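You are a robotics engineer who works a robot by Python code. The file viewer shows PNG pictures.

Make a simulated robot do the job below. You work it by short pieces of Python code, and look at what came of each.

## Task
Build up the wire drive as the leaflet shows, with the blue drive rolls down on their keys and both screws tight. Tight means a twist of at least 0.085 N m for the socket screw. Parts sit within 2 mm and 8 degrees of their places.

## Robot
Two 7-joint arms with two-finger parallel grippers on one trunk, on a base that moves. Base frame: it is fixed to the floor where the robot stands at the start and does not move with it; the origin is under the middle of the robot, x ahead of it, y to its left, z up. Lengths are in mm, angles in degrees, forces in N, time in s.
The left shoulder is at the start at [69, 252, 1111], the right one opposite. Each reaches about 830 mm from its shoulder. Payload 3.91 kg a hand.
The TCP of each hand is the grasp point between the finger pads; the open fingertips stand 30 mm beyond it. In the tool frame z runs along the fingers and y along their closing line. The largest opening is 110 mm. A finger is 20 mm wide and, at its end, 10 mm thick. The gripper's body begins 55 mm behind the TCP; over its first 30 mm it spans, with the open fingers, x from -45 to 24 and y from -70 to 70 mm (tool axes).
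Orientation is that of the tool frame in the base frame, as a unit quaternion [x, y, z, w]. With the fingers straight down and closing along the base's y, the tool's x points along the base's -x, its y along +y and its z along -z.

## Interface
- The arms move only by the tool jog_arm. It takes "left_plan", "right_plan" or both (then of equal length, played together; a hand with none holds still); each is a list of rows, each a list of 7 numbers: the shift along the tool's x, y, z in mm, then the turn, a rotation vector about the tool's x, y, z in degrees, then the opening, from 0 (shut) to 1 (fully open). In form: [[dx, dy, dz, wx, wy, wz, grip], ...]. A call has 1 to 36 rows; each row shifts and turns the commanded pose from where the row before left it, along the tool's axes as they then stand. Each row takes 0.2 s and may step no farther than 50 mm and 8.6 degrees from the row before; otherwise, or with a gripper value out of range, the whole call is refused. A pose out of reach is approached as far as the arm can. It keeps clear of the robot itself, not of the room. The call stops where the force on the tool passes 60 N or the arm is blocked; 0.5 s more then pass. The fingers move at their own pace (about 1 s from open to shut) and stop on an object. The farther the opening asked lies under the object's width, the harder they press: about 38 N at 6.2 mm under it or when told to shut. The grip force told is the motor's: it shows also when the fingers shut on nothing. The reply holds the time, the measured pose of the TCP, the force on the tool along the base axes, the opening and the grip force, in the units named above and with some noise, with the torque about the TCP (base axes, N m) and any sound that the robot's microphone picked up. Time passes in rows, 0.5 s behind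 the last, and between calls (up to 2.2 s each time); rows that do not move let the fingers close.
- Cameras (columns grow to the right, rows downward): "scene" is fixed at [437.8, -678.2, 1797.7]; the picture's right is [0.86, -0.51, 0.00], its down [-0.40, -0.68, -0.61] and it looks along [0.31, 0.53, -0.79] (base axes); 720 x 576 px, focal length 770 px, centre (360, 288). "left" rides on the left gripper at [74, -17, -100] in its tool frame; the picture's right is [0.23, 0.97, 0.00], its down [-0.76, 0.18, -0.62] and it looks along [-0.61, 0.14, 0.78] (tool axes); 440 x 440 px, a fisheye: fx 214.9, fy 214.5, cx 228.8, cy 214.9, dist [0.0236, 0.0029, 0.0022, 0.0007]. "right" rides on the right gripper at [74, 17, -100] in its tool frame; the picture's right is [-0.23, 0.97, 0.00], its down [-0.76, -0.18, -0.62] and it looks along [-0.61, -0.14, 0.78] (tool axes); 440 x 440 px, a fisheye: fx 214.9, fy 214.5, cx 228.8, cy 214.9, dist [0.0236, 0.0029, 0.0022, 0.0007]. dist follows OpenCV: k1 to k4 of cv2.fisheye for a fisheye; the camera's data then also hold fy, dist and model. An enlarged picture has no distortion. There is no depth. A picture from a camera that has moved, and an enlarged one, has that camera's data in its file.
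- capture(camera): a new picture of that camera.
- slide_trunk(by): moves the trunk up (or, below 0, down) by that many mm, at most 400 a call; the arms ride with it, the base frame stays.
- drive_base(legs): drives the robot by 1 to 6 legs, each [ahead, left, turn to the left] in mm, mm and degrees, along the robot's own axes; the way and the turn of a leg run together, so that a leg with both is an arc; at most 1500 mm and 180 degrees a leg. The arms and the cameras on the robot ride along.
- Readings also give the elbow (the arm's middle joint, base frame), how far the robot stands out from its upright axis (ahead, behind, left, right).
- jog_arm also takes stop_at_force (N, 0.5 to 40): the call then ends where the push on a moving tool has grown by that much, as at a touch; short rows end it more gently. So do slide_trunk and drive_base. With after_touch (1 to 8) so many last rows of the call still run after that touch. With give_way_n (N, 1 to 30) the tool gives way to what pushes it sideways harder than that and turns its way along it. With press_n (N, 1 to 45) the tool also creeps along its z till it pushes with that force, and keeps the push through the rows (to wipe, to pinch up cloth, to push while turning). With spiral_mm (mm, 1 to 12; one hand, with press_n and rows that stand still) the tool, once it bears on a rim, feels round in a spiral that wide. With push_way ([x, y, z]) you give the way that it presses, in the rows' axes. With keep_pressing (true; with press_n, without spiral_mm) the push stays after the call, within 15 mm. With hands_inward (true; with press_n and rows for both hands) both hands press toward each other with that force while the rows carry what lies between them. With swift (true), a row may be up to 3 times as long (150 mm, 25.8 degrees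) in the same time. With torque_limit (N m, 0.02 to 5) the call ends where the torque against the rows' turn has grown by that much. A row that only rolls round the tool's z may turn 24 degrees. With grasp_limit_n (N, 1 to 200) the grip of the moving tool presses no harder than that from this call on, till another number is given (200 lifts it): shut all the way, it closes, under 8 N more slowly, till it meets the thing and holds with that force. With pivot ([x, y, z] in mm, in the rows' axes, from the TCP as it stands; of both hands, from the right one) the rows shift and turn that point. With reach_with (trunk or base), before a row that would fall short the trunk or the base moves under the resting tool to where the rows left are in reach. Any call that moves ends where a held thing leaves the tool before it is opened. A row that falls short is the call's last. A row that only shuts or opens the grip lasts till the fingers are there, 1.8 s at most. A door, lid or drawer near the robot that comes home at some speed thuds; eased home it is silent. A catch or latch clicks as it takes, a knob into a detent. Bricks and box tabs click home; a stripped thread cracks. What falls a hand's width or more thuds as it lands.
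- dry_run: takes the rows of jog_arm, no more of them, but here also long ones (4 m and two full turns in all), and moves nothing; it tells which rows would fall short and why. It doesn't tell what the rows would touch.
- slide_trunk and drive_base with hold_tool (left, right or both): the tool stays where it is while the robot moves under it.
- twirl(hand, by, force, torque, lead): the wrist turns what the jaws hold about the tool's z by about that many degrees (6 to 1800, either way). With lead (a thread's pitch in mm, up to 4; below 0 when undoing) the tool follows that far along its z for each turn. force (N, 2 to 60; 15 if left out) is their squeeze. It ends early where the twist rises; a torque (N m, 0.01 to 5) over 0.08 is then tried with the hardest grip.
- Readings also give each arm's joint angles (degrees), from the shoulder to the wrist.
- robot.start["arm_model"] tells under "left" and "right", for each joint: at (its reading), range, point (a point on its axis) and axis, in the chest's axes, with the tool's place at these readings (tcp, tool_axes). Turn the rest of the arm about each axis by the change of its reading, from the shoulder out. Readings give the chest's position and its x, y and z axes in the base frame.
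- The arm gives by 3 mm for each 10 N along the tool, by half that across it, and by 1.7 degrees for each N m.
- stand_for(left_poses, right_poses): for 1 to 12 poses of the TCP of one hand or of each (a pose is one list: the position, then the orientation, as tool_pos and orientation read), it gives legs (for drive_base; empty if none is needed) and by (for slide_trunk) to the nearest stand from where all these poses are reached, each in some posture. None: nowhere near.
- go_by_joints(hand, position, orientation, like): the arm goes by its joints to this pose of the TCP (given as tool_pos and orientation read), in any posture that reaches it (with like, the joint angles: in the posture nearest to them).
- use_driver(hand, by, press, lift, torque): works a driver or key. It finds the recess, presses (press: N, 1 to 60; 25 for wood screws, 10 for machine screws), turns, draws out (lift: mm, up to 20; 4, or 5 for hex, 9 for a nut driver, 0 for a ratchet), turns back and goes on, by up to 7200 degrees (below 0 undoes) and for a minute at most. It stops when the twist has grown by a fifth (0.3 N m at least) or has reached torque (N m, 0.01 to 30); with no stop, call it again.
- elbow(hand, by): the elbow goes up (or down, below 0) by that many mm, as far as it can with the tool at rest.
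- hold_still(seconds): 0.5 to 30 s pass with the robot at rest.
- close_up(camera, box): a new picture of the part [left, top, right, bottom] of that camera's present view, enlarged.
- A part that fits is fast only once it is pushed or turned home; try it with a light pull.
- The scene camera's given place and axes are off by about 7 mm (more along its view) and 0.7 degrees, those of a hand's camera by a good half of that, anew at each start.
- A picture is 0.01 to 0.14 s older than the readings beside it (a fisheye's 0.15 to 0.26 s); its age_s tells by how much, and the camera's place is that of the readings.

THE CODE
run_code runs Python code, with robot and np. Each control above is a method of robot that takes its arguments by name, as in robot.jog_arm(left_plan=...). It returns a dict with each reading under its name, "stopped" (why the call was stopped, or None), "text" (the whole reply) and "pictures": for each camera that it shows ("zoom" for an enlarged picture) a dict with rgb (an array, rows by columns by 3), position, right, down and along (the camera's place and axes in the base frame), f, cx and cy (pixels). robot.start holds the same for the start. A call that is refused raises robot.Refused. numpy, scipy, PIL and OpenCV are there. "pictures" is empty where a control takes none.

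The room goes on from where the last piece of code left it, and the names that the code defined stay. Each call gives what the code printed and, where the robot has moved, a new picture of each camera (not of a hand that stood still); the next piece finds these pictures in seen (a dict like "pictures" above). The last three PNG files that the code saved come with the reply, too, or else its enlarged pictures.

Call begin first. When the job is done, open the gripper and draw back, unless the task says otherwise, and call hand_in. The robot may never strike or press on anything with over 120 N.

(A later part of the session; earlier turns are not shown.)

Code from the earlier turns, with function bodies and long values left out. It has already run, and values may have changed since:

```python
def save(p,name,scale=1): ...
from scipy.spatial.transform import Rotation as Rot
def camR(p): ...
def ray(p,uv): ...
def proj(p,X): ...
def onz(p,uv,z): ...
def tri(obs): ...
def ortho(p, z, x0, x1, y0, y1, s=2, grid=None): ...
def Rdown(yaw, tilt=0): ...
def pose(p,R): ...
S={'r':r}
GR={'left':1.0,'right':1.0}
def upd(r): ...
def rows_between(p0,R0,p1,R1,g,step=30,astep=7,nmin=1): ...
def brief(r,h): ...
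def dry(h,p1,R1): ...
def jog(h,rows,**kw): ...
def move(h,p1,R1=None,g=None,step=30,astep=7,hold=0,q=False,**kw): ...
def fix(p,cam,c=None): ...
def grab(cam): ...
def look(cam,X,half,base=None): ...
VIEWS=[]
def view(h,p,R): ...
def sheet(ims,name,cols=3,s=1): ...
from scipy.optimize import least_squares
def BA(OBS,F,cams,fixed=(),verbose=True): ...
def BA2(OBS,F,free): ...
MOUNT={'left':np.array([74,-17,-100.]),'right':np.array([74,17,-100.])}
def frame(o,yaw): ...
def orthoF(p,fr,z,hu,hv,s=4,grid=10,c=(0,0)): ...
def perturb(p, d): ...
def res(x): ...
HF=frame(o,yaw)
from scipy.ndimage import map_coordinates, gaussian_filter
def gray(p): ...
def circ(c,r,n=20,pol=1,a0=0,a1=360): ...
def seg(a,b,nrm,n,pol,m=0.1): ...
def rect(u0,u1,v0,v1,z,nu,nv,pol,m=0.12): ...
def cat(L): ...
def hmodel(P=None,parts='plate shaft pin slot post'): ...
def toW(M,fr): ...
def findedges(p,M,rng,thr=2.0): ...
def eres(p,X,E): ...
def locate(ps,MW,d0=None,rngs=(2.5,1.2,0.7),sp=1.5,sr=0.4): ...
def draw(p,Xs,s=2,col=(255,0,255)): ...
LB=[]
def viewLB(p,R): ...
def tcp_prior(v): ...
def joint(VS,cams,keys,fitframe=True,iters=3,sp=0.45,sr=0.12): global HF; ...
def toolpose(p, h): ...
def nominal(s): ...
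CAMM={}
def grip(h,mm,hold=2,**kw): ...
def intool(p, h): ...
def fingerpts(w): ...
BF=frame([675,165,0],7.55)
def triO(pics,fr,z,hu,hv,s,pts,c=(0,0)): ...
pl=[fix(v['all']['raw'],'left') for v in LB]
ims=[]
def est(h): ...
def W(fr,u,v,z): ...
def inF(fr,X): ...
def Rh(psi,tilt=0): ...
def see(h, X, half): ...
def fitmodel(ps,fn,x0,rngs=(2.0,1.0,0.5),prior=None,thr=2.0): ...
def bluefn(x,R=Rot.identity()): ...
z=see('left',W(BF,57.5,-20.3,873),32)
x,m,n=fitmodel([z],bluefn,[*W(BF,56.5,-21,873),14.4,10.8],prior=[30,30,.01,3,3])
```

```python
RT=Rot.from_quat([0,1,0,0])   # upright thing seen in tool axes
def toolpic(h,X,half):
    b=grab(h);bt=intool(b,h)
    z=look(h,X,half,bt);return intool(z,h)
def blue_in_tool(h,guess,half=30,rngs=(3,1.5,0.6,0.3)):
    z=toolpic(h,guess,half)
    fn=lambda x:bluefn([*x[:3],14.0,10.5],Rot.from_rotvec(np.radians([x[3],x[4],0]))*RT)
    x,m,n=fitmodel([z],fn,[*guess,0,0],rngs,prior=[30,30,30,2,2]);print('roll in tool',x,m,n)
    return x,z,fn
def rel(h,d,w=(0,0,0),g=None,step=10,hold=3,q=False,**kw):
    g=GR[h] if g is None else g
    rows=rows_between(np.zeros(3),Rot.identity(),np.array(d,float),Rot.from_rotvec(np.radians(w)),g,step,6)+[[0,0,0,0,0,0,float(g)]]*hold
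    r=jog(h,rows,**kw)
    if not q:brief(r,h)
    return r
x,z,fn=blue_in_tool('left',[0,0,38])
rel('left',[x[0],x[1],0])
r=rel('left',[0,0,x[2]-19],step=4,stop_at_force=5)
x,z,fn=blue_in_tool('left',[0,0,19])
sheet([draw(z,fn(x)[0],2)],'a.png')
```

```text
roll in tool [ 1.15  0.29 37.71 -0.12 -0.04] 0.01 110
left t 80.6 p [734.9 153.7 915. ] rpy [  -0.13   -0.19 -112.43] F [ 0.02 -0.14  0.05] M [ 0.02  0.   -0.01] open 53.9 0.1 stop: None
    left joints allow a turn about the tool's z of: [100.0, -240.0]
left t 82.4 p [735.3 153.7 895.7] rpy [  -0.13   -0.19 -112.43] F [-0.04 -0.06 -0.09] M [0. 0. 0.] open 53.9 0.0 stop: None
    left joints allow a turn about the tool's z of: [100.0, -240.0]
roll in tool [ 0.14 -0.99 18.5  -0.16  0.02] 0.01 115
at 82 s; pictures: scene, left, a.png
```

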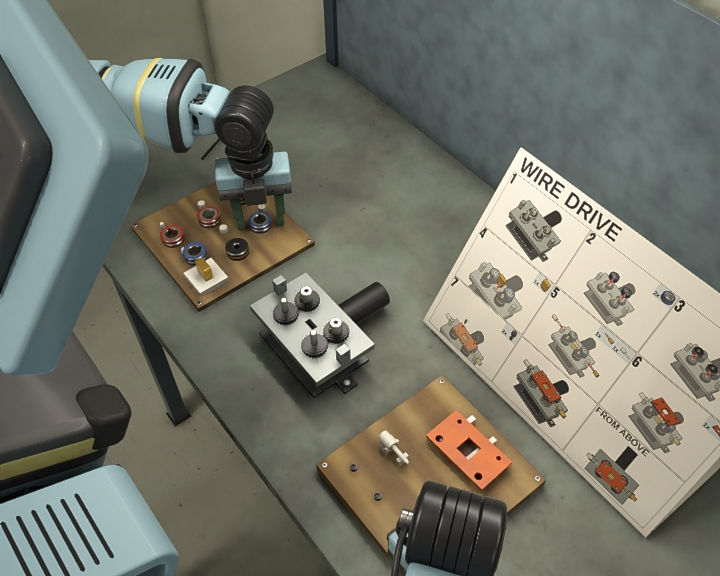

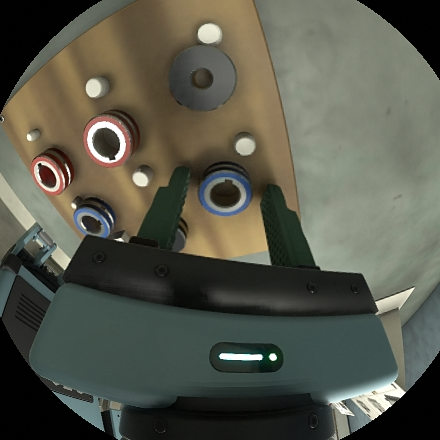

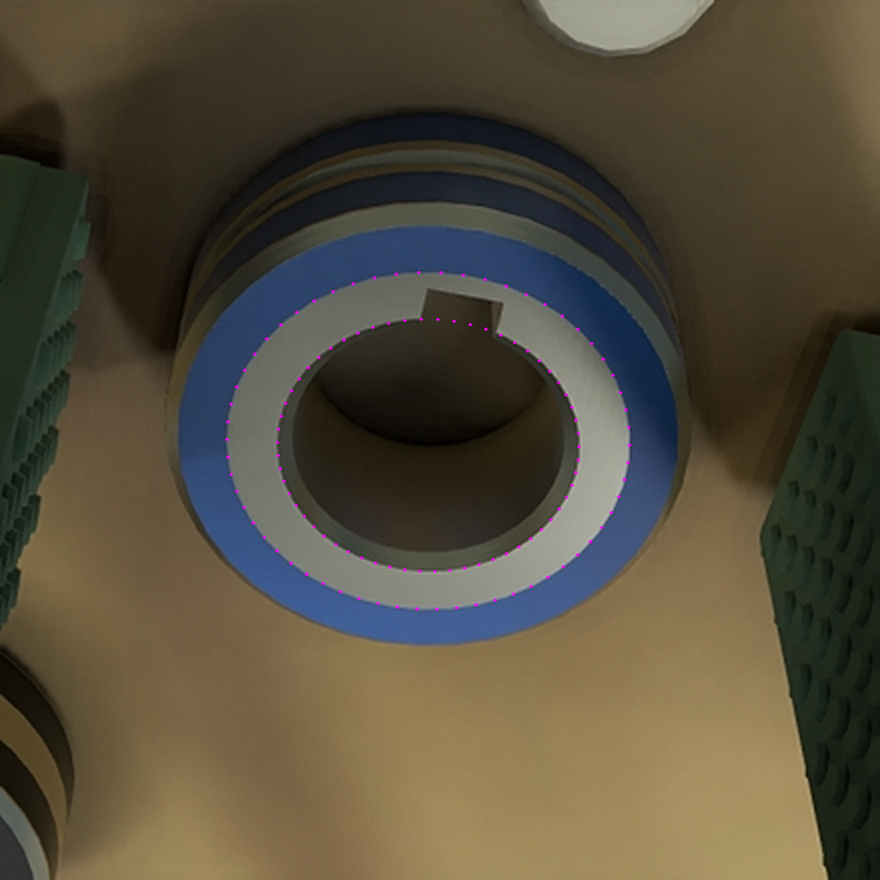

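```python
rel('left',[0,-0.6,0],q=True)
r=grip('left',0,2,grasp_limit_n=30)
r=rel('left',[0,0,-40],step=10)
def keyway(z,x):
    fr=(x[:3],Rot.from_rotvec(np.radians([x[3],x[4],0]))*RT)
    a=np.radians(np.arange(0,360,0.5));G=gray(z);pr=0
    for rr in (11.1,11.5,11.9):
        uv=proj(z,fr[0]+fr[1].apply(np.stack([rr*np.cos(a),rr*np.sin(a),0*a],-1)));pr=pr+map_coordinates(G,[uv[:,1],uv[:,0]],order=1)
    k=np.ones(48)/48;sm=np.convolve(np.r_[pr[-60:],pr,pr[:60]],k,'same')[60:-60];a0=np.degrees(a[sm.argmin()])
    def fn(y):
        w,d=y[1],y[2]
        M=cat([seg([10.6,w,0],[d,w,0],[0,1,0],6,1,.15),seg([10.6,-w,0],[d,-w,0],[0,-1,0],6,1,.15),seg([d,-w,0],[d,w,0],[1,0,0],8,1,.15)])
        return toW(M,(fr[0],fr[1]*Rot.from_euler('z',y[0],degrees=True)))
    y,m,n=fitmodel([z],fn,[a0,2.6,12.7],(0.8,0.4,0.25));print('keyway',y,m,n)
    return y[0],fn(y)[0]
x,z,fn=blue_in_tool('left',[0,0,18.5]);ka,KX=keyway(z,x)
sheet([draw(z,np.r_[fn(x)[0],KX],2)],'a.png')
```

```text
left t 84.7 p [734.1 154.8 894.7] rpy [  -0.13   -0.19 -112.43] F [ 0.21 -0.1   0.02] M [ 0.05 -0.02  0.01] open 35.2 29.5 stop: None
    left joints allow a turn about the tool's z of: [100.0, -240.0]
left t 86.2 p [734.5 154.9 934. ] rpy [  -0.13   -0.19 -112.43] F [-0.08  0.3  -1.05] M [-0.01  0.02 -0.02] open 35.2 29.5 stop: None
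    left joints allow a turn about the tool's z of: [100.0, -240.0]
roll in tool [ 1.17  0.23 18.21 -0.12  0.2 ] 0.011 92
keyway [155.51   2.63  12.7 ] 0.0 1
at 86 s; pictures: scene, left, a.png
```

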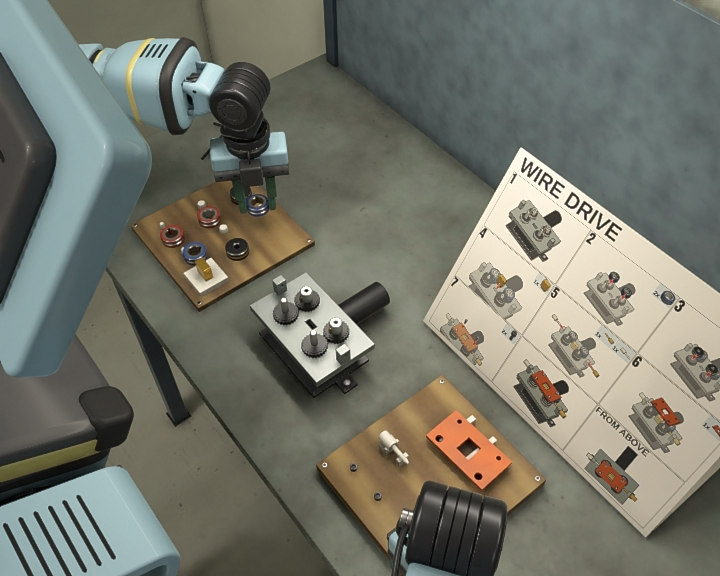

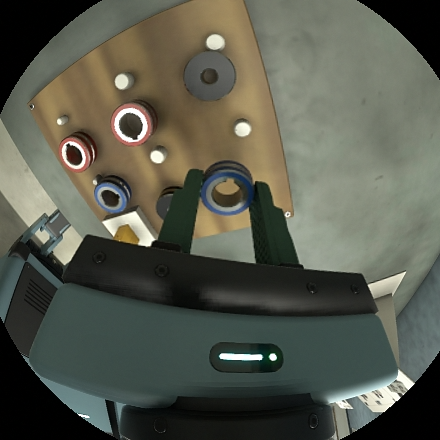

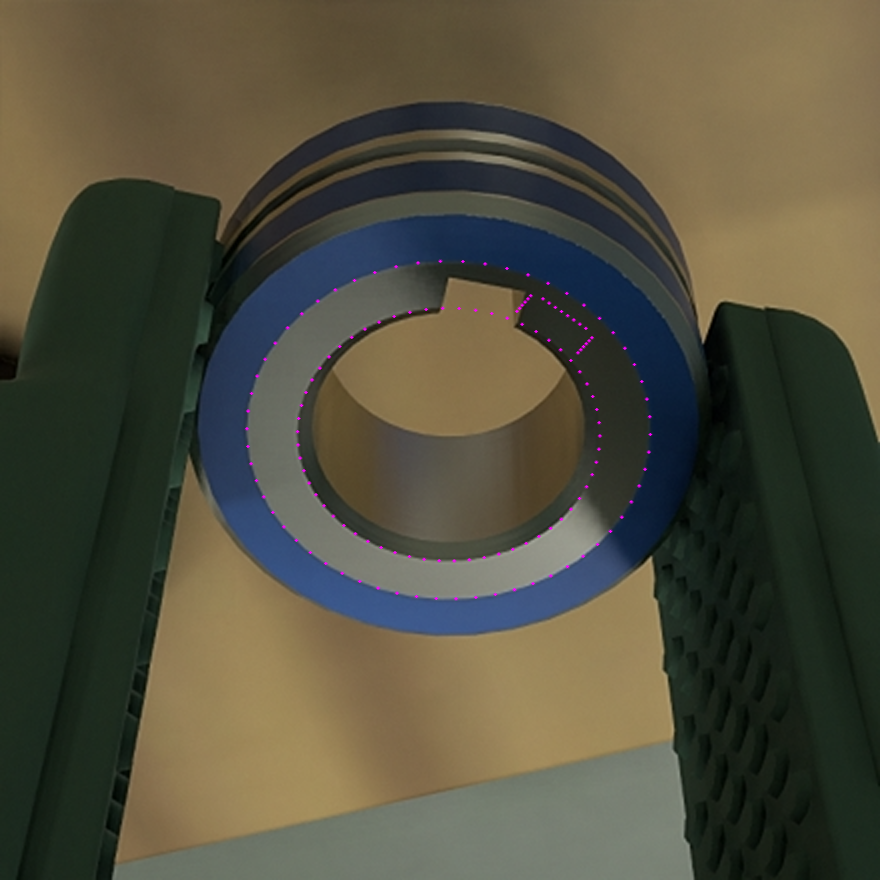

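```python
def keyway(z,x,a0=180,span=12):
    fr=(x[:3],Rot.from_rotvec(np.radians([x[3],x[4],0]))*RT)
    def fn(y):
        w,d=y[1],y[2]
        M=cat([seg([10.4,w,0],[d,w,0],[0,1,0],8,0,.2),seg([10.4,-w,0],[d,-w,0],[0,-1,0],8,0,.2),seg([d,-w,0],[d,w,0],[1,0,0],10,0,.15)])
        return toW(M,(fr[0],fr[1]*Rot.from_euler('z',y[0],degrees=True)))
    best=[]
    for a in a0+np.arange(-span,span+1,3):
        y,m,n=fitmodel([z],fn,[a,2.6,12.7],(0.5,0.25),prior=[30,.1,.1]);E=findedges(z,fn(y),0.15,2.0)
        best.append(((np.abs(eres(z,fn(y)[0],E))<0.08).sum(),y))
    n,y=max(best,key=lambda b:b[0]);print('keyway',y,n)
    return y[0],fn(y)[0]
ka,KX=keyway(z,x);im1=draw(z,np.r_[fn(x)[0],KX],1)
def hloc(h,parts='plate shaft pin slot post',show=False,extra=()):
    b=grab(h);r=S['r']
    d0=np.r_[(np.array(r[h+'_tool_pos'])+Rot.from_quat(r[h+'_orientation']).apply(MOUNT[h])-b['raw']['position'])/2,0,0,0]
    ps=[look(h,W(HF,0,0,5),95,b),look(h,W(HF,-10,48,15),48,b),look(h,W(HF,-10,-48,15),48,b)]
    ps=[perturb(p,d0) for p in ps]
    MW=toW(hmodel(None,parts),HF)
    d,m,n=locate(ps,MW,rngs=(2.0,1.2,0.6,0.4),sp=1.0,sr=0.12)
    ps=[perturb(p,d) for p in ps];p,R=toolpose(ps[0],h)
    e=(HF[1].inv()*R*RT.inv()).as_euler('xyz',degrees=True)
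    print('hloc d',d,round(m,3),n,'tcp in HF',inF(HF,p),'rpy',e)
    S['ps']=ps;S['MW']=MW
    return p,R
p,R=est('left');move('left',[p[0],p[1],1005],R,q=True)
move('left',W(HF,18.6,-34.7,92),Rh(0),q=True)
r=move('left',W(HF,18.6+1.2,-34.7,72),Rh(0),hold=3)
p,R=hloc('left')
x,z,fn=blue_in_tool('left',x[:3]);ka,KX=keyway(z,x)
print('roll top in HF',inF(HF,p+R.apply(x[:3])))
sheet([im1,draw(z,np.r_[fn(x)[0],KX],1)]+[draw(q,S['MW'][0],1) for q in S['ps']],'a.png',3)
```

```text
keyway [181.1    2.59  12.55] 26
left t 92.3 p [ 720.2 -126.1  980.8] rpy [0.35 0.09 7.57] F [ 0.2  -0.1  -1.57] M [0.01 0.02 0.05] open 35.2 29.3 stop: None
    left joints allow a turn about the tool's z of: [240.0, -100.0]
hloc d [-0.08 -0.05  0.72 -0.    0.01  0.08] 0.086 294 tcp in HF [ 18.35 -34.64  71.87] rpy [0.14 0.07 0.09]
roll in tool [ 1.03  0.24 18.4  -0.15  0.03] 0.009 108
keyway [180.99   2.59  12.55] 24
roll top in HF [ 17.29 -34.36  53.47]
at 92 s; pictures: scene, left, a.png
```

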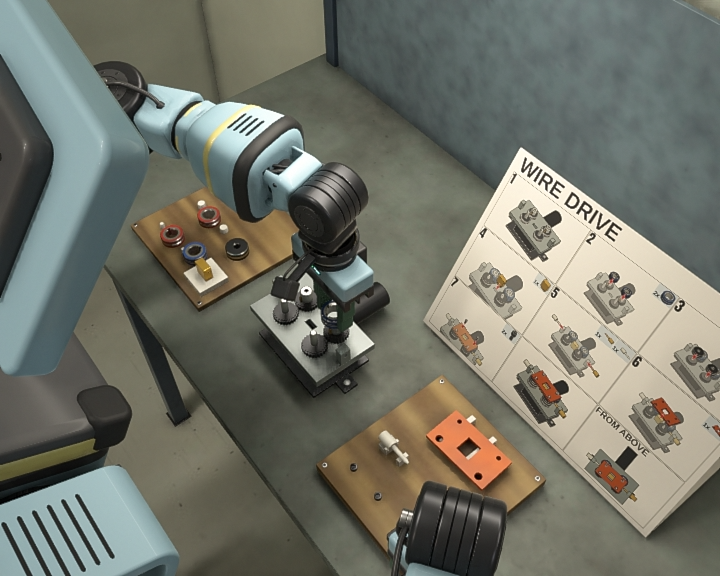

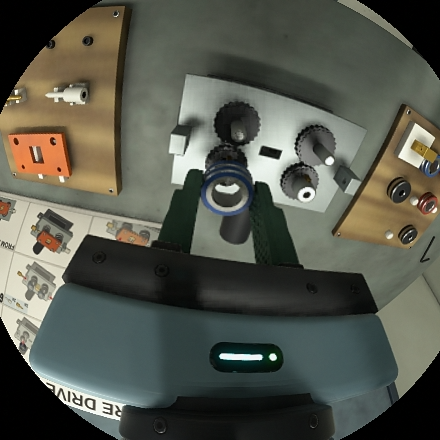

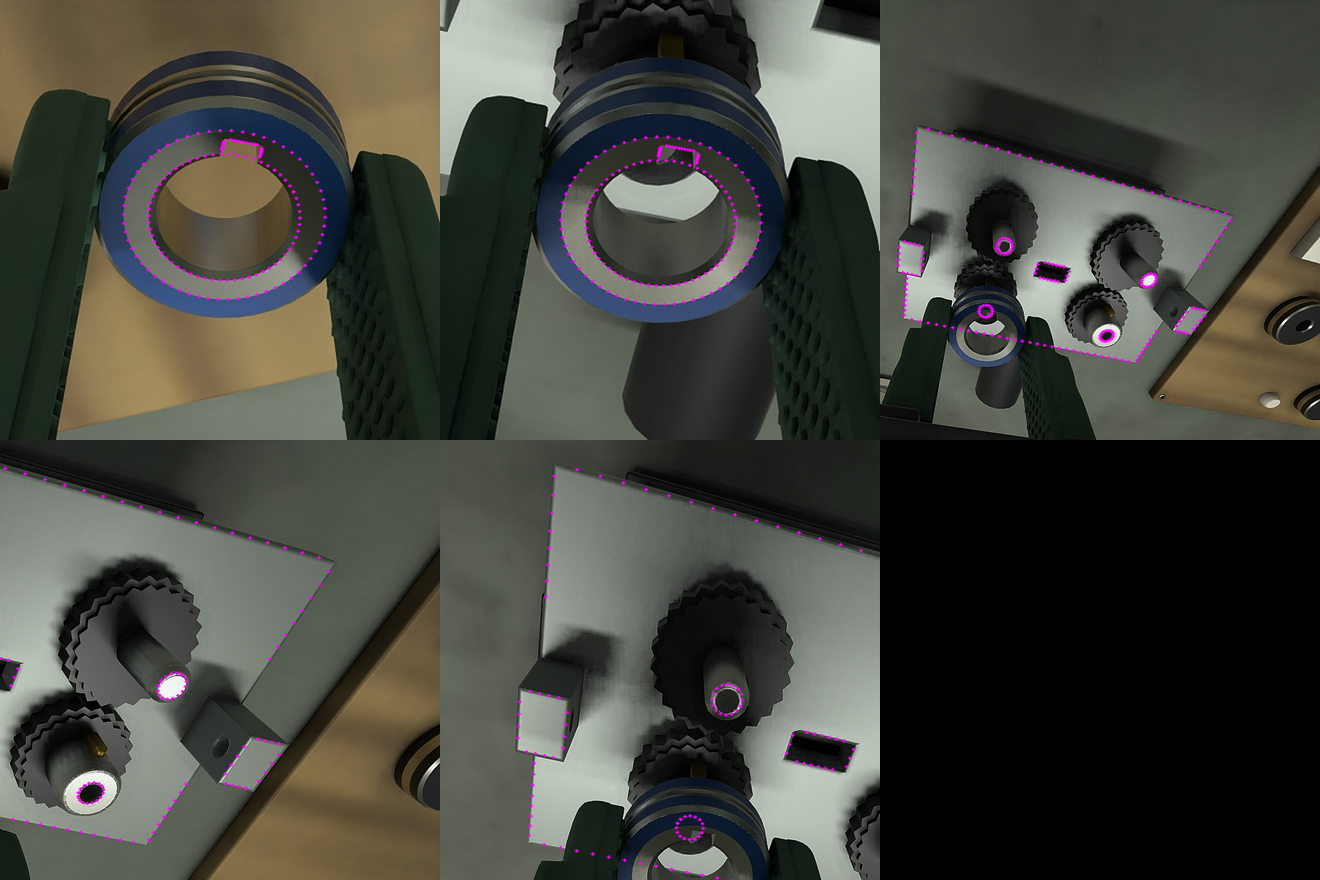

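```python
def goto_from(h,p,R,p1,R1,step=10,hold=3,q=False,**kw):
    g=GR[h];rows=rows_between(p,R,p1,R1,g,step,5)+[[0,0,0,0,0,0,float(g)]]*hold
    r=jog(h,rows,**kw)
    if not q:brief(r,h)
    return r
def align(h,pt,tgt,R1,tol=0.35,n=4,parts='plate shaft pin slot post',pR=None):
    for i in range(n+1):
        p,R=pR if (pR is not None and i==0) else hloc(h,parts)
        e=inF(HF,p+R.apply(pt))-np.array(tgt);ea=np.degrees((R1*R.inv()).magnitude())
        print('  err',e,round(ea,2))
        if (np.hypot(e[0],e[1])<tol and abs(e[2])<1.0 and ea<0.6) or i==n:break
        goto_from(h,p,R,W(HF,*tgt)-R1.apply(pt),R1,q=True)
    return p,R
p,R=align('left',x[:3],[18.63,-34.73,45.5],Rh(180-ka),pR=(p,R))
r=rel('left',[0,0,22],step=1.0,hold=3,stop_at_force=8)
p,R=hloc('left')
x,z,fn=blue_in_tool('left',x[:3]);print('roll top in HF',inF(HF,p+R.apply(x[:3])))
sheet([z,look('scene',W(HF,10,-30,20),60)],'a.png',2)
```

```text
err [-1.34  0.37  7.97] 1.1
hloc d [ 0.06  0.61  0.35  0.    0.06 -0.03] 0.094 290 tcp in HF [ 19.52 -35.06  63.46] rpy [ 0.15  0.1  -0.93]
  err [-0.17 -0.03 -0.43] 0.19
left t 98.4 p [ 722.7 -126.3  953.8] rpy [-0.11  0.12  6.65] F [-1.76 -2.03  1.97] M [-0.04 -0.01  0.02] open 35.2 30.1 stop: None
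    left joints allow a turn about the tool's z of: [240.0, -100.0]
hloc d [-0.08 -0.21  0.39 -0.06  0.01 -0.02] 0.111 288 tcp in HF [ 20.1  -34.58  44.65] rpy [-0.17  0.13 -0.99]
roll in tool [ 1.11  0.25 18.25 -0.1   0.07] 0.01 114
roll top in HF [ 18.95 -34.37  26.41]
at 98 s; pictures: scene, left, a.png
```

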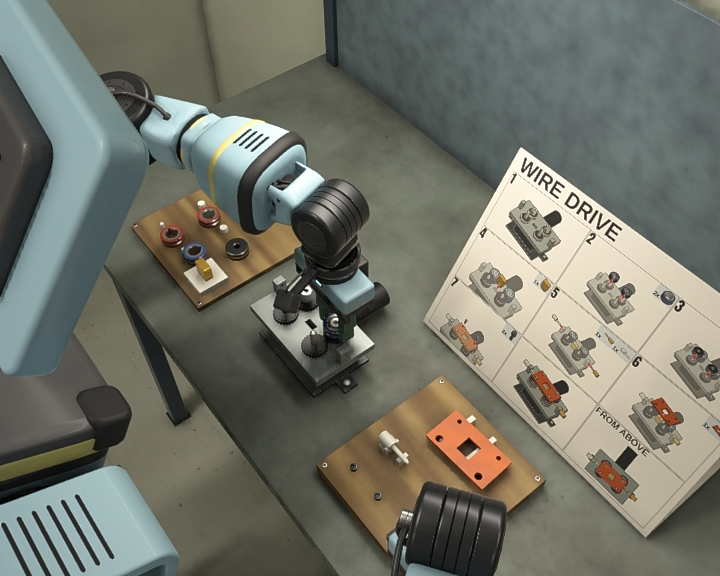

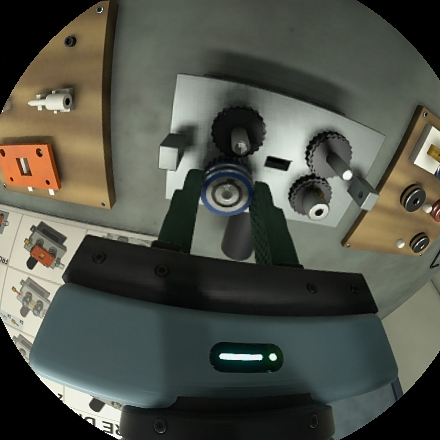

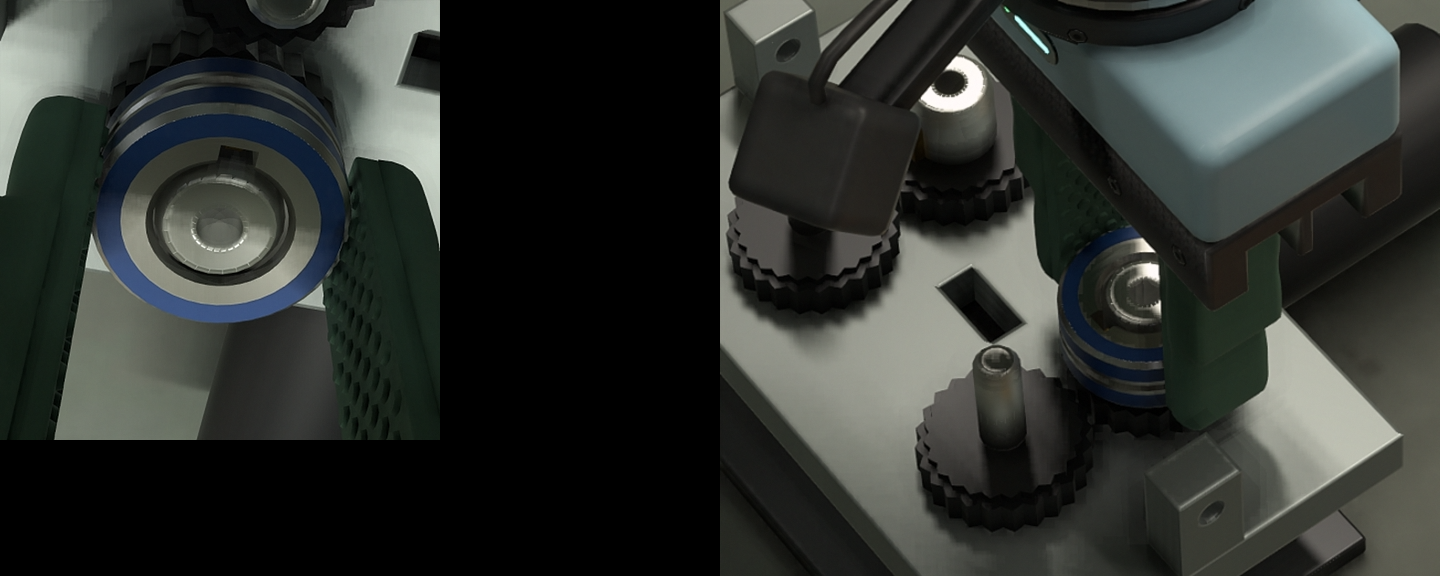

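```python
r=rel('left',[0,0,2.5],step=0.5,hold=3,stop_at_force=8)
p,R=hloc('left');x,z,fn=blue_in_tool('left',x[:3]);print('roll top in HF',inF(HF,p+R.apply(x[:3])))
r=rel('left',[0,0,-2],step=1,hold=2)
r=grip('left',44,2)
r=rel('left',[0,0,-50],step=10)
p,R=hloc('left');x,z,fn=blue_in_tool('left',R.inv().apply(W(HF,18.63,-34.73,26)-p));print('roll top in HF',inF(HF,p+R.apply(x[:3])))
sheet([z,look('scene',W(HF,10,-30,20),60)],'a.png',2)
```

```text
left t 100.2 p [ 722.7 -126.4  953.8] rpy [ 0.11 -0.01  6.42] F [-3.15  1.11  8.22] M [0.01 0.   0.03] open 35.2 29.8 stop: None
    left joints allow a turn about the tool's z of: [240.0, -100.0]
hloc d [-0.01 -0.23  0.39 -0.05  0.04 -0.03] 0.099 295 tcp in HF [ 20.12 -34.71  44.56] rpy [-0.11  0.01 -0.93]
roll in tool [ 1.11  0.27 18.26 -0.11  0.04] 0.01 113
roll top in HF [ 19.02 -34.46  26.3 ]
left t 101.1 p [ 722.8 -126.5  953.8] rpy [ 0.11 -0.01  6.42] F [-1.06 -0.33  4.18] M [ 0.01 -0.02  0.04] open 35.2 29.4 stop: None
    left joints allow a turn about the tool's z of: [240.0, -100.0]
left t 102.5 p [ 722.8 -126.3  953.9] rpy [0.12 0.11 6.42] F [-0.37 -0.22 -0.34] M [-0.05  0.02 -0.02] open 44.5 0.0 stop: None
    left joints allow a turn about the tool's z of: [240.0, -100.0]
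left t 104.2 p [ 723.8 -127.  1001.2] rpy [0.12 0.11 6.42] F [-0.06 -0.28  0.24] M [-0.02  0.01 -0.02] open 44.5 0.0 stop: None
    left joints allow a turn about the tool's z of: [240.0, -100.0]
hloc d [-0.64  0.69 -0.52 -0.1   0.01 -0.04] 0.077 320 tcp in HF [ 21.   -35.59  90.78] rpy [ 0.04  0.12 -0.99]
roll in tool [ 1.77  1.05 64.85 -0.01 -0.25] 0.015 112
roll top in HF [ 19.12 -34.47  25.93]
at 104 s; pictures: scene, left, a.png
```

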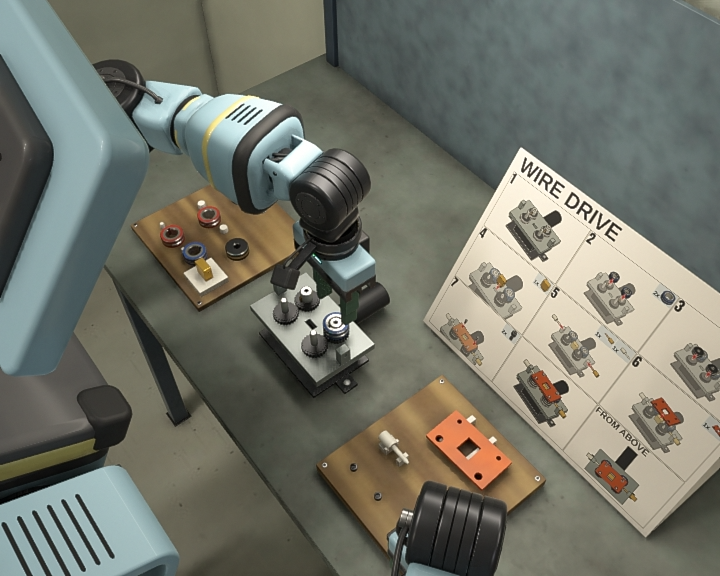

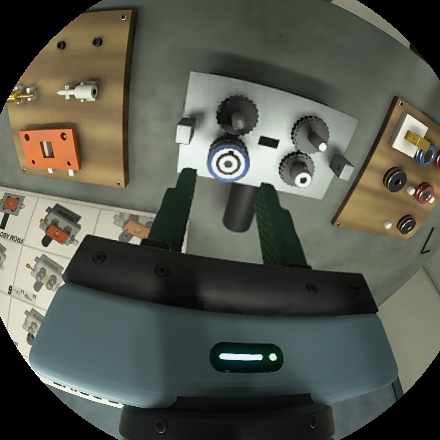

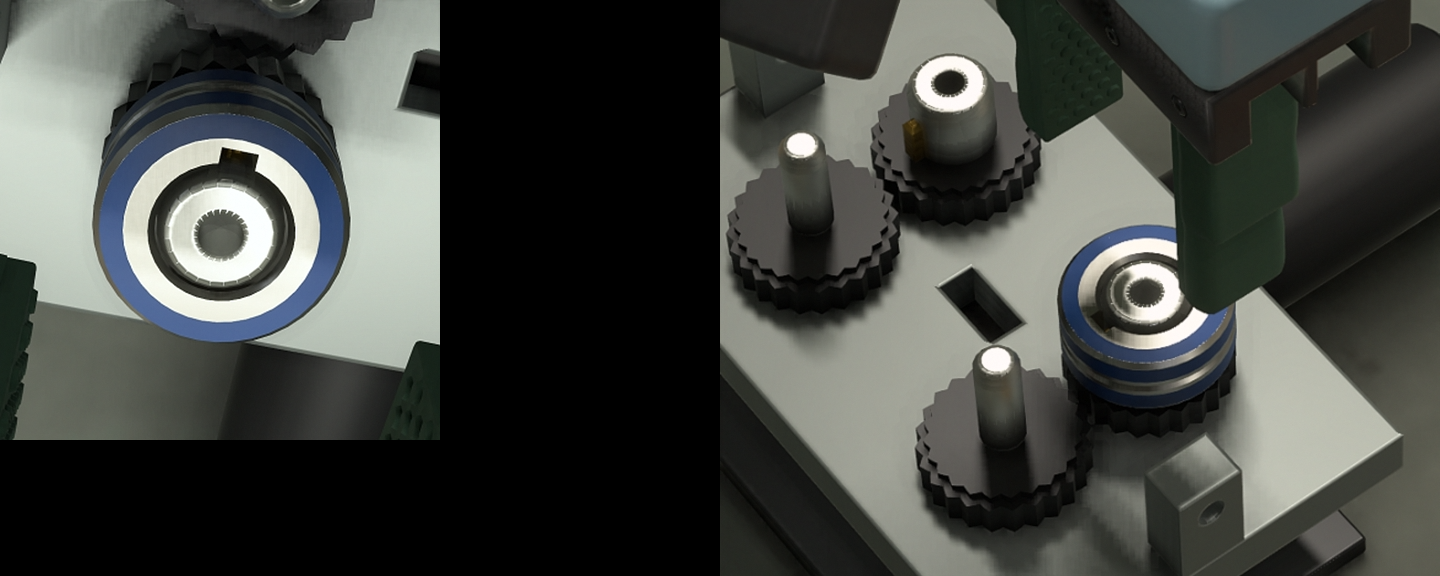

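```python
p,R=est('left');move('left',[p[0],p[1],1005],R,q=True)
GR['left']=52/110
move('left',W(BF,-60.5,-11.8,1000),Rh(-90),q=True)
r=move('left',W(BF,-60.5,-11.8,920),Rh(-90),hold=3)
x,z,fn=blue_in_tool('left',[0,0,43],rngs=(4,3,1.5,0.6,0.3));ka,KX=keyway(z,x,87)
p,R=est('left');print(inF(BF,p+R.apply(x[:3])))
sheet([draw(z,np.r_[fn(x)[0],KX],2)],'a.png')
```

```text
left t 109.0 p [616.8 143.2 919.4] rpy [ -0.25  -0.06 -82.38] F [-0.05 -0.27 -0.26] M [ 0.01  0.   -0.01] open 52.2 0.0 stop: None
    left joints allow a turn about the tool's z of: [150.0, -190.0]
roll in tool [ 2.79 -1.04 41.42 -0.29 -0.13] 0.01 112
keyway [86.66  2.55 12.49] 26
[-61.7  -11.42 877.57]
at 109 s; pictures: scene, left, a.png
```

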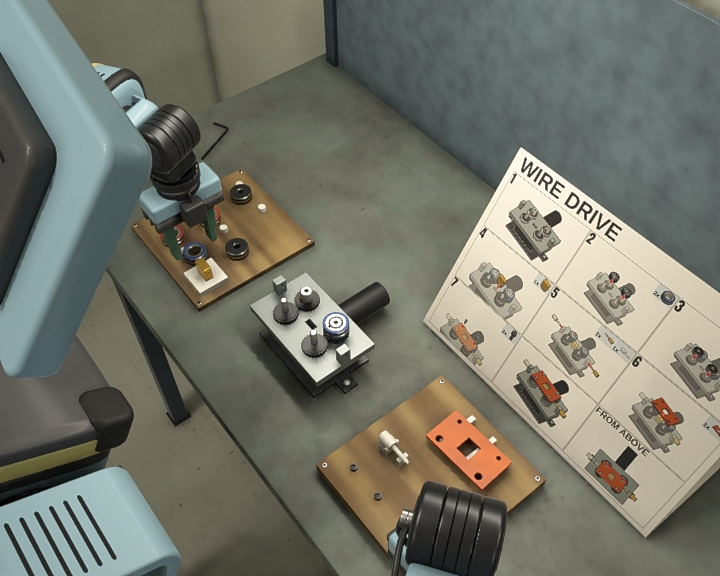

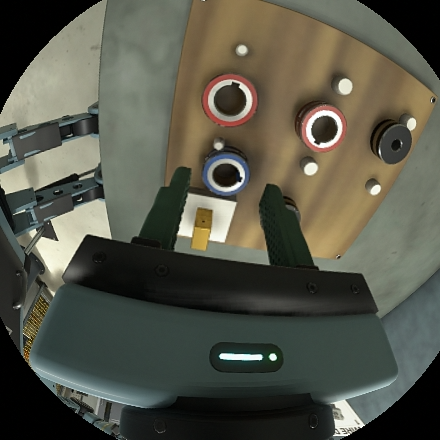

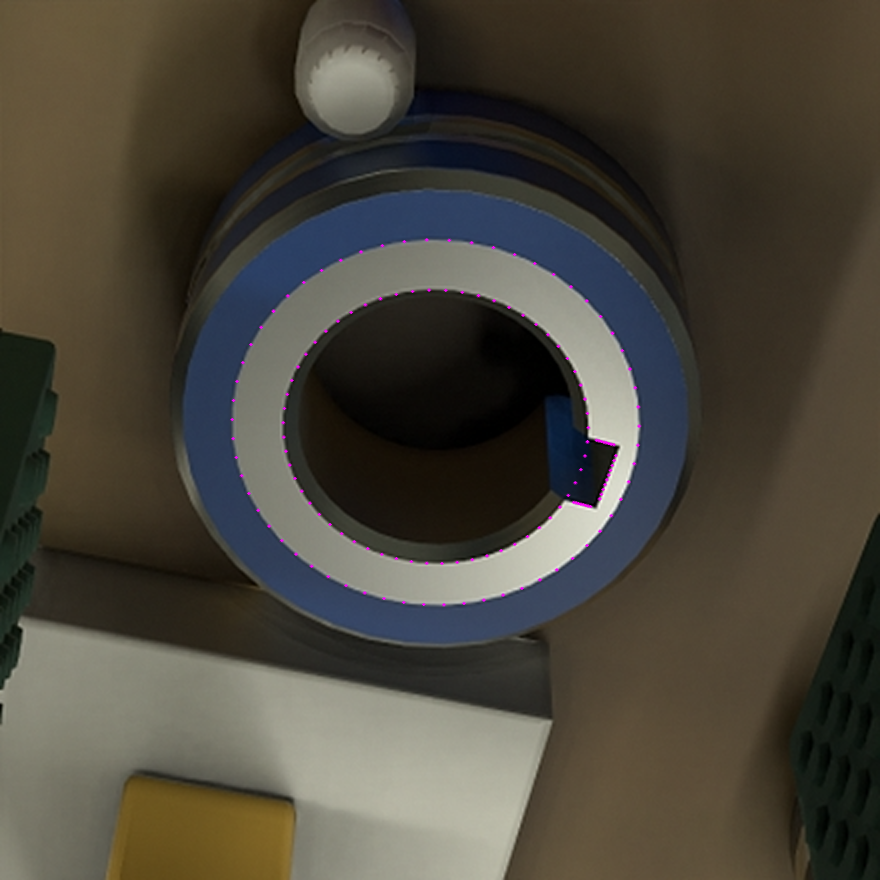

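```python
def settle_on(h,meas,zt,x,tol=0.5):
    rel(h,[x[0],x[1],max(0,x[2]-36)],q=True)
    r=rel(h,[0,0,min(x[2],36)-zt],step=4,stop_at_force=5)
    if r['stopped']: raise Exception('touched')
    x=meas([0,0,zt])
    if np.hypot(x[0],x[1])>tol: rel(h,[x[0],x[1],0],q=True);x=meas([0,0,x[2]])
    return x
mb=lambda g:blue_in_tool('left',g)[0]
x=settle_on('left',mb,19,x,0.8)
zpick=est('left')[0][2]
r=grip('left',0,2,grasp_limit_n=30)
r=rel('left',[0,0,-45],step=8)
x=mb([0,0,19])
r=move('left',W(BF,65,-50,zpick+40),Rh(0),q=True)
r=move('left',W(BF,65,-50,zpick+6),Rh(0),step=15,hold=2)
r=rel('left',[0,0,9],step=1,stop_at_force=3)
```

```text
left t 111.7 p [617.6 148.4 895.8] rpy [ -0.25  -0.06 -82.38] F [-0.18  0.33 -0.25] M [ 0.   -0.01  0.04] open 52.2 0.0 stop: None
    left joints allow a turn about the tool's z of: [150.0, -190.0]
roll in tool [-2.35 -0.55 18.32 -0.21 -0.1 ] 0.012 109
roll in tool [-0.04 -0.1  18.28 -0.21 -0.06] 0.012 111
left t 114.2 p [615.4 147.3 895.8] rpy [  0.18   0.31 -82.46] F [0.21 0.06 0.01] M [ 0.05  0.   -0.05] open 35.6 27.8 stop: None
    left joints allow a turn about the tool's z of: [150.0, -190.0]
left t 116.1 p [615.7 146.8 939.1] rpy [  0.18   0.31 -82.46] F [-0.18  0.22 -0.94] M [ 0.    0.01 -0.01] open 35.6 27.8 stop: None
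    left joints allow a turn about the tool's z of: [150.0, -190.0]
roll in tool [ 0.08  0.24 18.39  0.07 -0.43] 0.014 107
left t 120.2 p [746.4 125.7 903.5] rpy [-0.24 -0.1   7.45] F [ 0.21  0.09 -1.31] M [-0.02  0.    0.03] open 35.6 27.4 stop: None
    left joints allow a turn about the tool's z of: [220.0, -120.0]
left t 122.8 p [745.5 124.5 895.7] rpy [-0.23  0.01  7.45] F [-0.7  0.4  0.1] M [0.01 0.03 0.  ] open 35.6 27.4 stop: stopped in row 10 (left hand): the force on the tool changed by as much as was asked; the commanded pose now lies on the row's line, as far along as the tool got
    left joints allow a turn about the tool's z of: [220.0, -120.0] | stopped in row 10 (left hand): the force on the tool changed by as much as was asked; the commanded pose now lies on the row's line, as far along as the tool got
at 123 s; pictures: scene, left, 274_zoom.png, 277_zoom.png, 282_zoom.png
```

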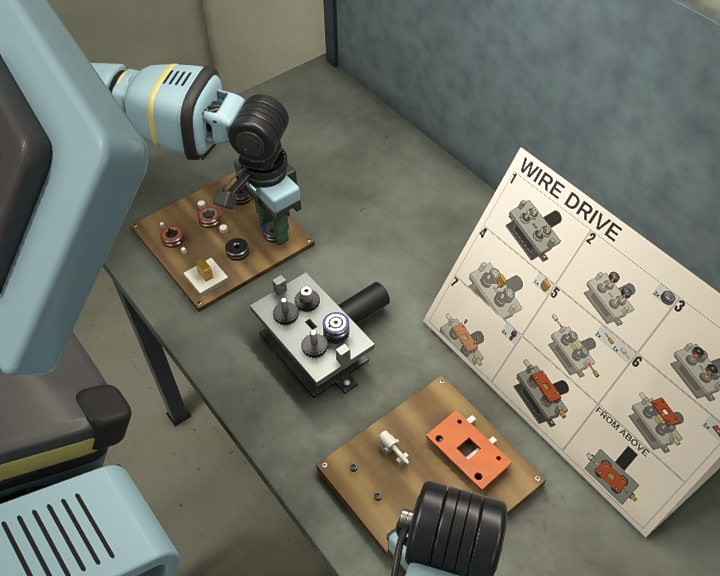

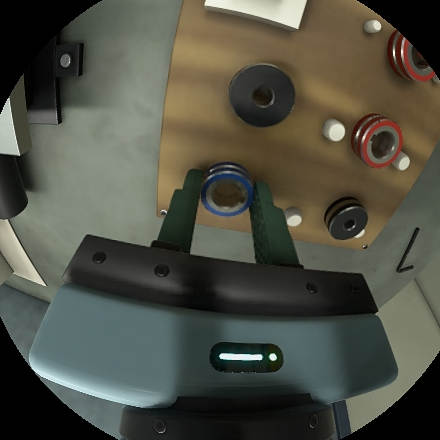

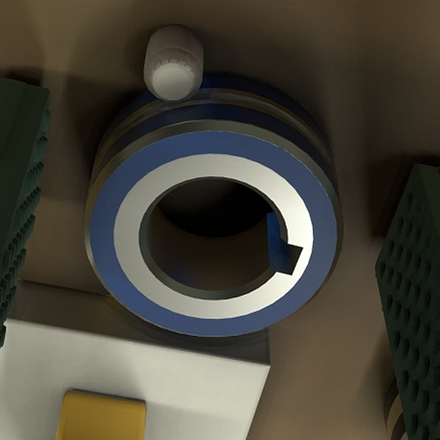

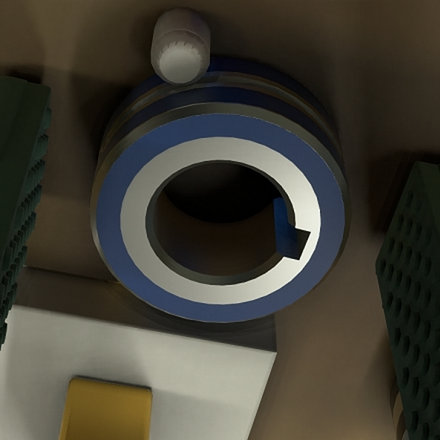

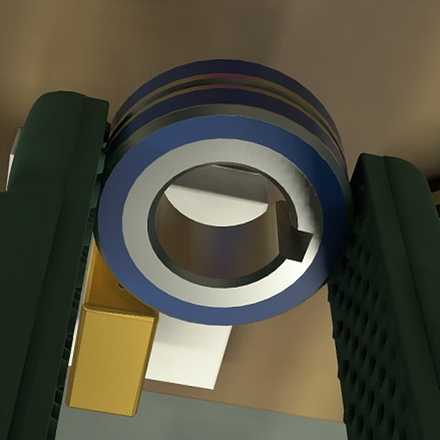

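```python
r=grip('left',52,2)
r=rel('left',[0,0,-24],step=10,q=True)
p,R=est('left')
r=move('left',p,Rh(-93),hold=3)
x=blue_in_tool('left',[0,0,42],rngs=(4,3,1.5,0.6,0.3))[0]
x=settle_on('left',mb,19,x,0.8)
r=grip('left',0,2,grasp_limit_n=30)
r=rel('left',[0,0,-40],step=10)
x,z,fn=blue_in_tool('left',[0,0,18.5]);ka,KX=keyway(z,x)
p,R=est('left');move('left',[p[0],p[1],1005],R,q=True)
move('left',W(HF,18.6,34.7,92),Rh(180-ka),q=True)
r=move('left',W(HF,18.6+x[0],34.7,70),Rh(180-ka),hold=3)
x,z,fn=blue_in_tool('left',x[:3]);ka,KX=keyway(z,x)
p,R=align('left',x[:3],[18.8,34.8,45.5],Rh(180-ka))
sheet([draw(z,np.r_[fn(x)[0],KX],1)]+[draw(q,S['MW'][0],1) for q in S['ps']],'a.png',2)
```

```text
left t 123.7 p [745.5 124.6 895.7] rpy [-0.23  0.01  7.45] F [ 0.17 -0.18 -0.01] M [-0.02  0.02 -0.01] open 52.6 0.0 stop: None
    left joints allow a turn about the tool's z of: [220.0, -120.0]
left t 128.5 p [745.6 125.5 920.2] rpy [  0.01   0.16 -85.22] F [-0.09  0.05 -0.29] M [-0.01 -0.01 -0.01] open 52.6 0.1 stop: None
    left joints allow a turn about the tool's z of: [130.0, -210.0]
roll in tool [-0.48 -0.28 42.63  0.07 -0.29] 0.014 109
left t 131.2 p [744.5 126.  896.8] rpy [  0.01   0.16 -85.22] F [-0.24 -0.02 -0.22] M [0.   0.03 0.01] open 52.6 0.0 stop: None
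    left joints allow a turn about the tool's z of: [130.0, -210.0]
roll in tool [ 0.34 -0.32 19.04  0.09 -0.29] 0.016 104
left t 132.6 p [744.5 126.  896.8] rpy [  0.01   0.16 -85.22] F [-0.06 -0.13 -0.11] M [ 0.01 -0.01 -0.01] open 35.4 29.7 stop: None
    left joints allow a turn about the tool's z of: [130.0, -210.0]
left t 134.1 p [744.3 125.  934.4] rpy [  0.01   0.16 -85.22] F [ 0.1  -0.45 -1.14] M [0.01 0.06 0.  ] open 35.3 30.3 stop: None
    left joints allow a turn about the tool's z of: [130.0, -210.0]
roll in tool [ 0.48  0.27 19.06  0.11 -0.37] 0.014 110
keyway [180.24   2.57  12.53] 26
left t 139.3 p [711.4 -58.2 978.5] rpy [ 0.11 -0.01  7.57] F [ 0.13 -0.11 -0.87] M [-0.01 -0.02 -0.01] open 35.3 30.3 stop: None
    left joints allow a turn about the tool's z of: [240.0, -100.0]
roll in tool [ 0.55  0.28 18.88  0.16 -0.33] 0.012 109
keyway [180.12   2.59  12.58] 23
hloc d [ 0.05  0.15 -0.05  0.05  0.08 -0.01] 0.071 284 tcp in HF [18.68 33.73 69.21] rpy [ 0.12  0.19 -0.06]
  err [-0.74 -0.75  4.83] 0.23
hloc d [ 0.33 -0.2   0.38 -0.    0.1  -0.02] 0.072 283 tcp in HF [20.05 33.92 65.15] rpy [-0.23 -0.22 -0.06]
  err [ 0.77 -0.68  0.76] 0.32
hloc d [1.11 0.05 0.13 0.06 0.1  0.04] 0.083 300 tcp in HF [19.52 34.59 64.64] rpy [ 0.12  0.2  -0.58]
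  err [0.1  0.11 0.26] 0.51
at 141 s; pictures: scene, left, a.png
```

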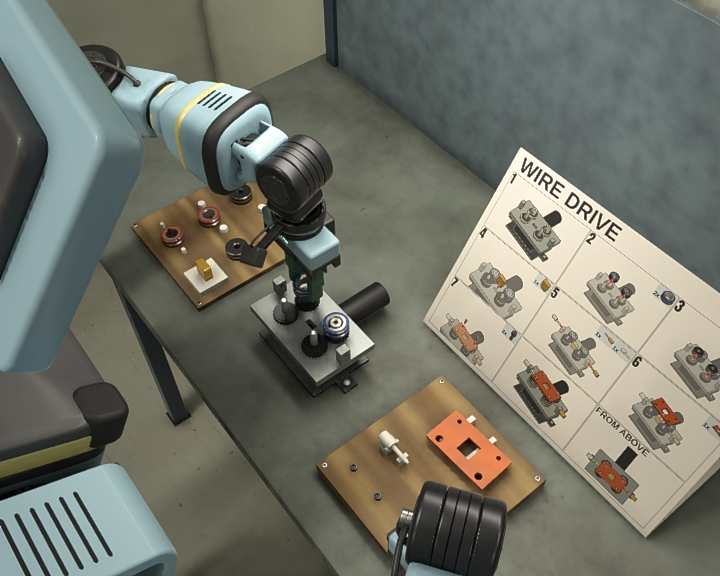

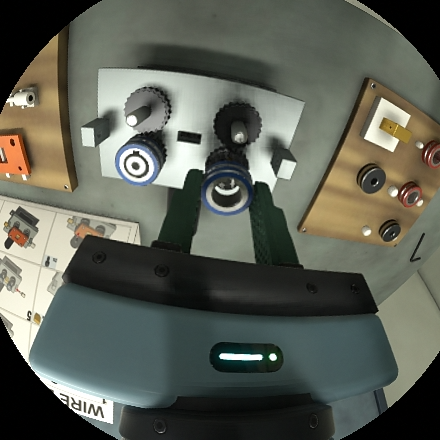

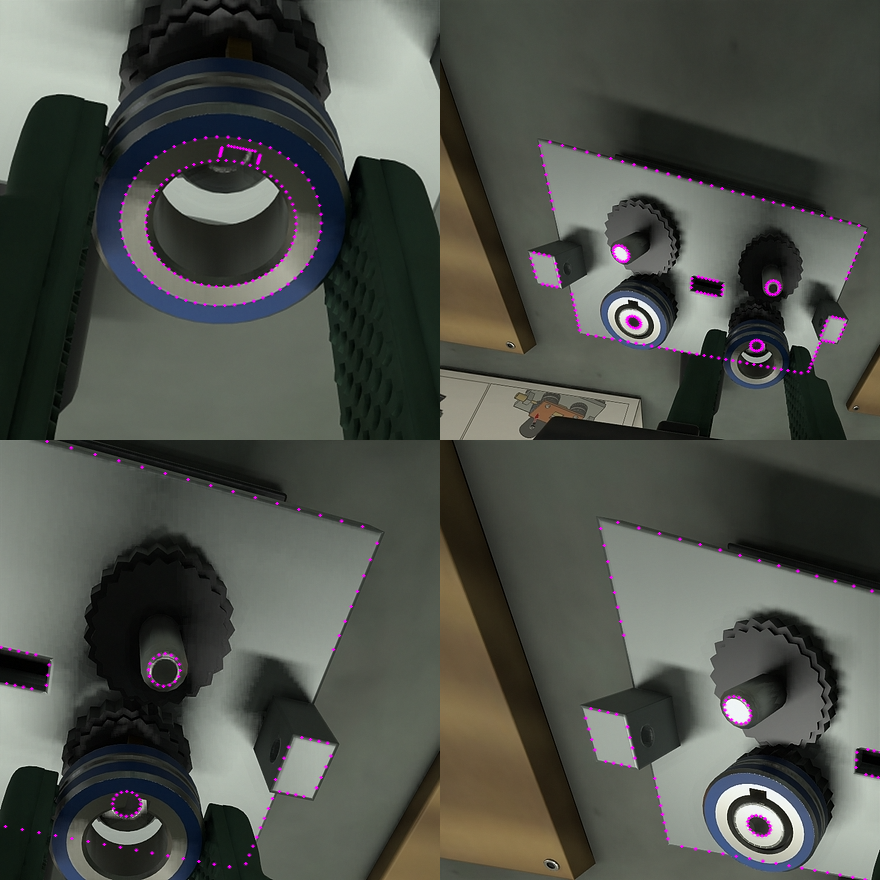

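```python
r=rel('left',[0,0,24],step=1.0,hold=3,stop_at_force=8)
p,R=hloc('left')
x,z,fn=blue_in_tool('left',x[:3]);top=inF(HF,p+R.apply(x[:3]));print('roll top in HF',top)
if top[2]<27:
    r=grip('left',44,2)
    r=rel('left',[0,0,-50],step=10)
    p,R=hloc('left');x,z,fn=blue_in_tool('left',R.inv().apply(W(HF,18.63,34.73,26)-p));print('roll top in HF',inF(HF,p+R.apply(x[:3])))
sheet([z,look('scene',W(HF,10,0,20),70)],'a.png',2)
```

```text
left t 143.4 p [712.7 -54.3 971.6] rpy [-0.11  0.01  6.88] F [-0.3 -0.1 -0.2] M [ 0.    0.01 -0.03] open 35.3 30.1 stop: stopped in row 9 (left hand): the force on the tool changed by as much as was asked; the commanded pose now lies on the row's line, as far along as the tool got
    left joints allow a turn about the tool's z of: [240.0, -100.0] | stopped in row 9 (left hand): the force on the tool changed by as much as was asked; the commanded pose now lies on the row's line, as far along as the tool got
hloc d [ 0.78 -0.5   0.3   0.06  0.1   0.09] 0.102 297 tcp in HF [20.56 37.08 62.03] rpy [-0.19  0.25 -0.61]
roll in tool [ 0.47  0.26 19.07  0.14 -0.38] 0.011 103
roll top in HF [20.01 37.29 42.96]
at 143 s; pictures: scene, a.png
```

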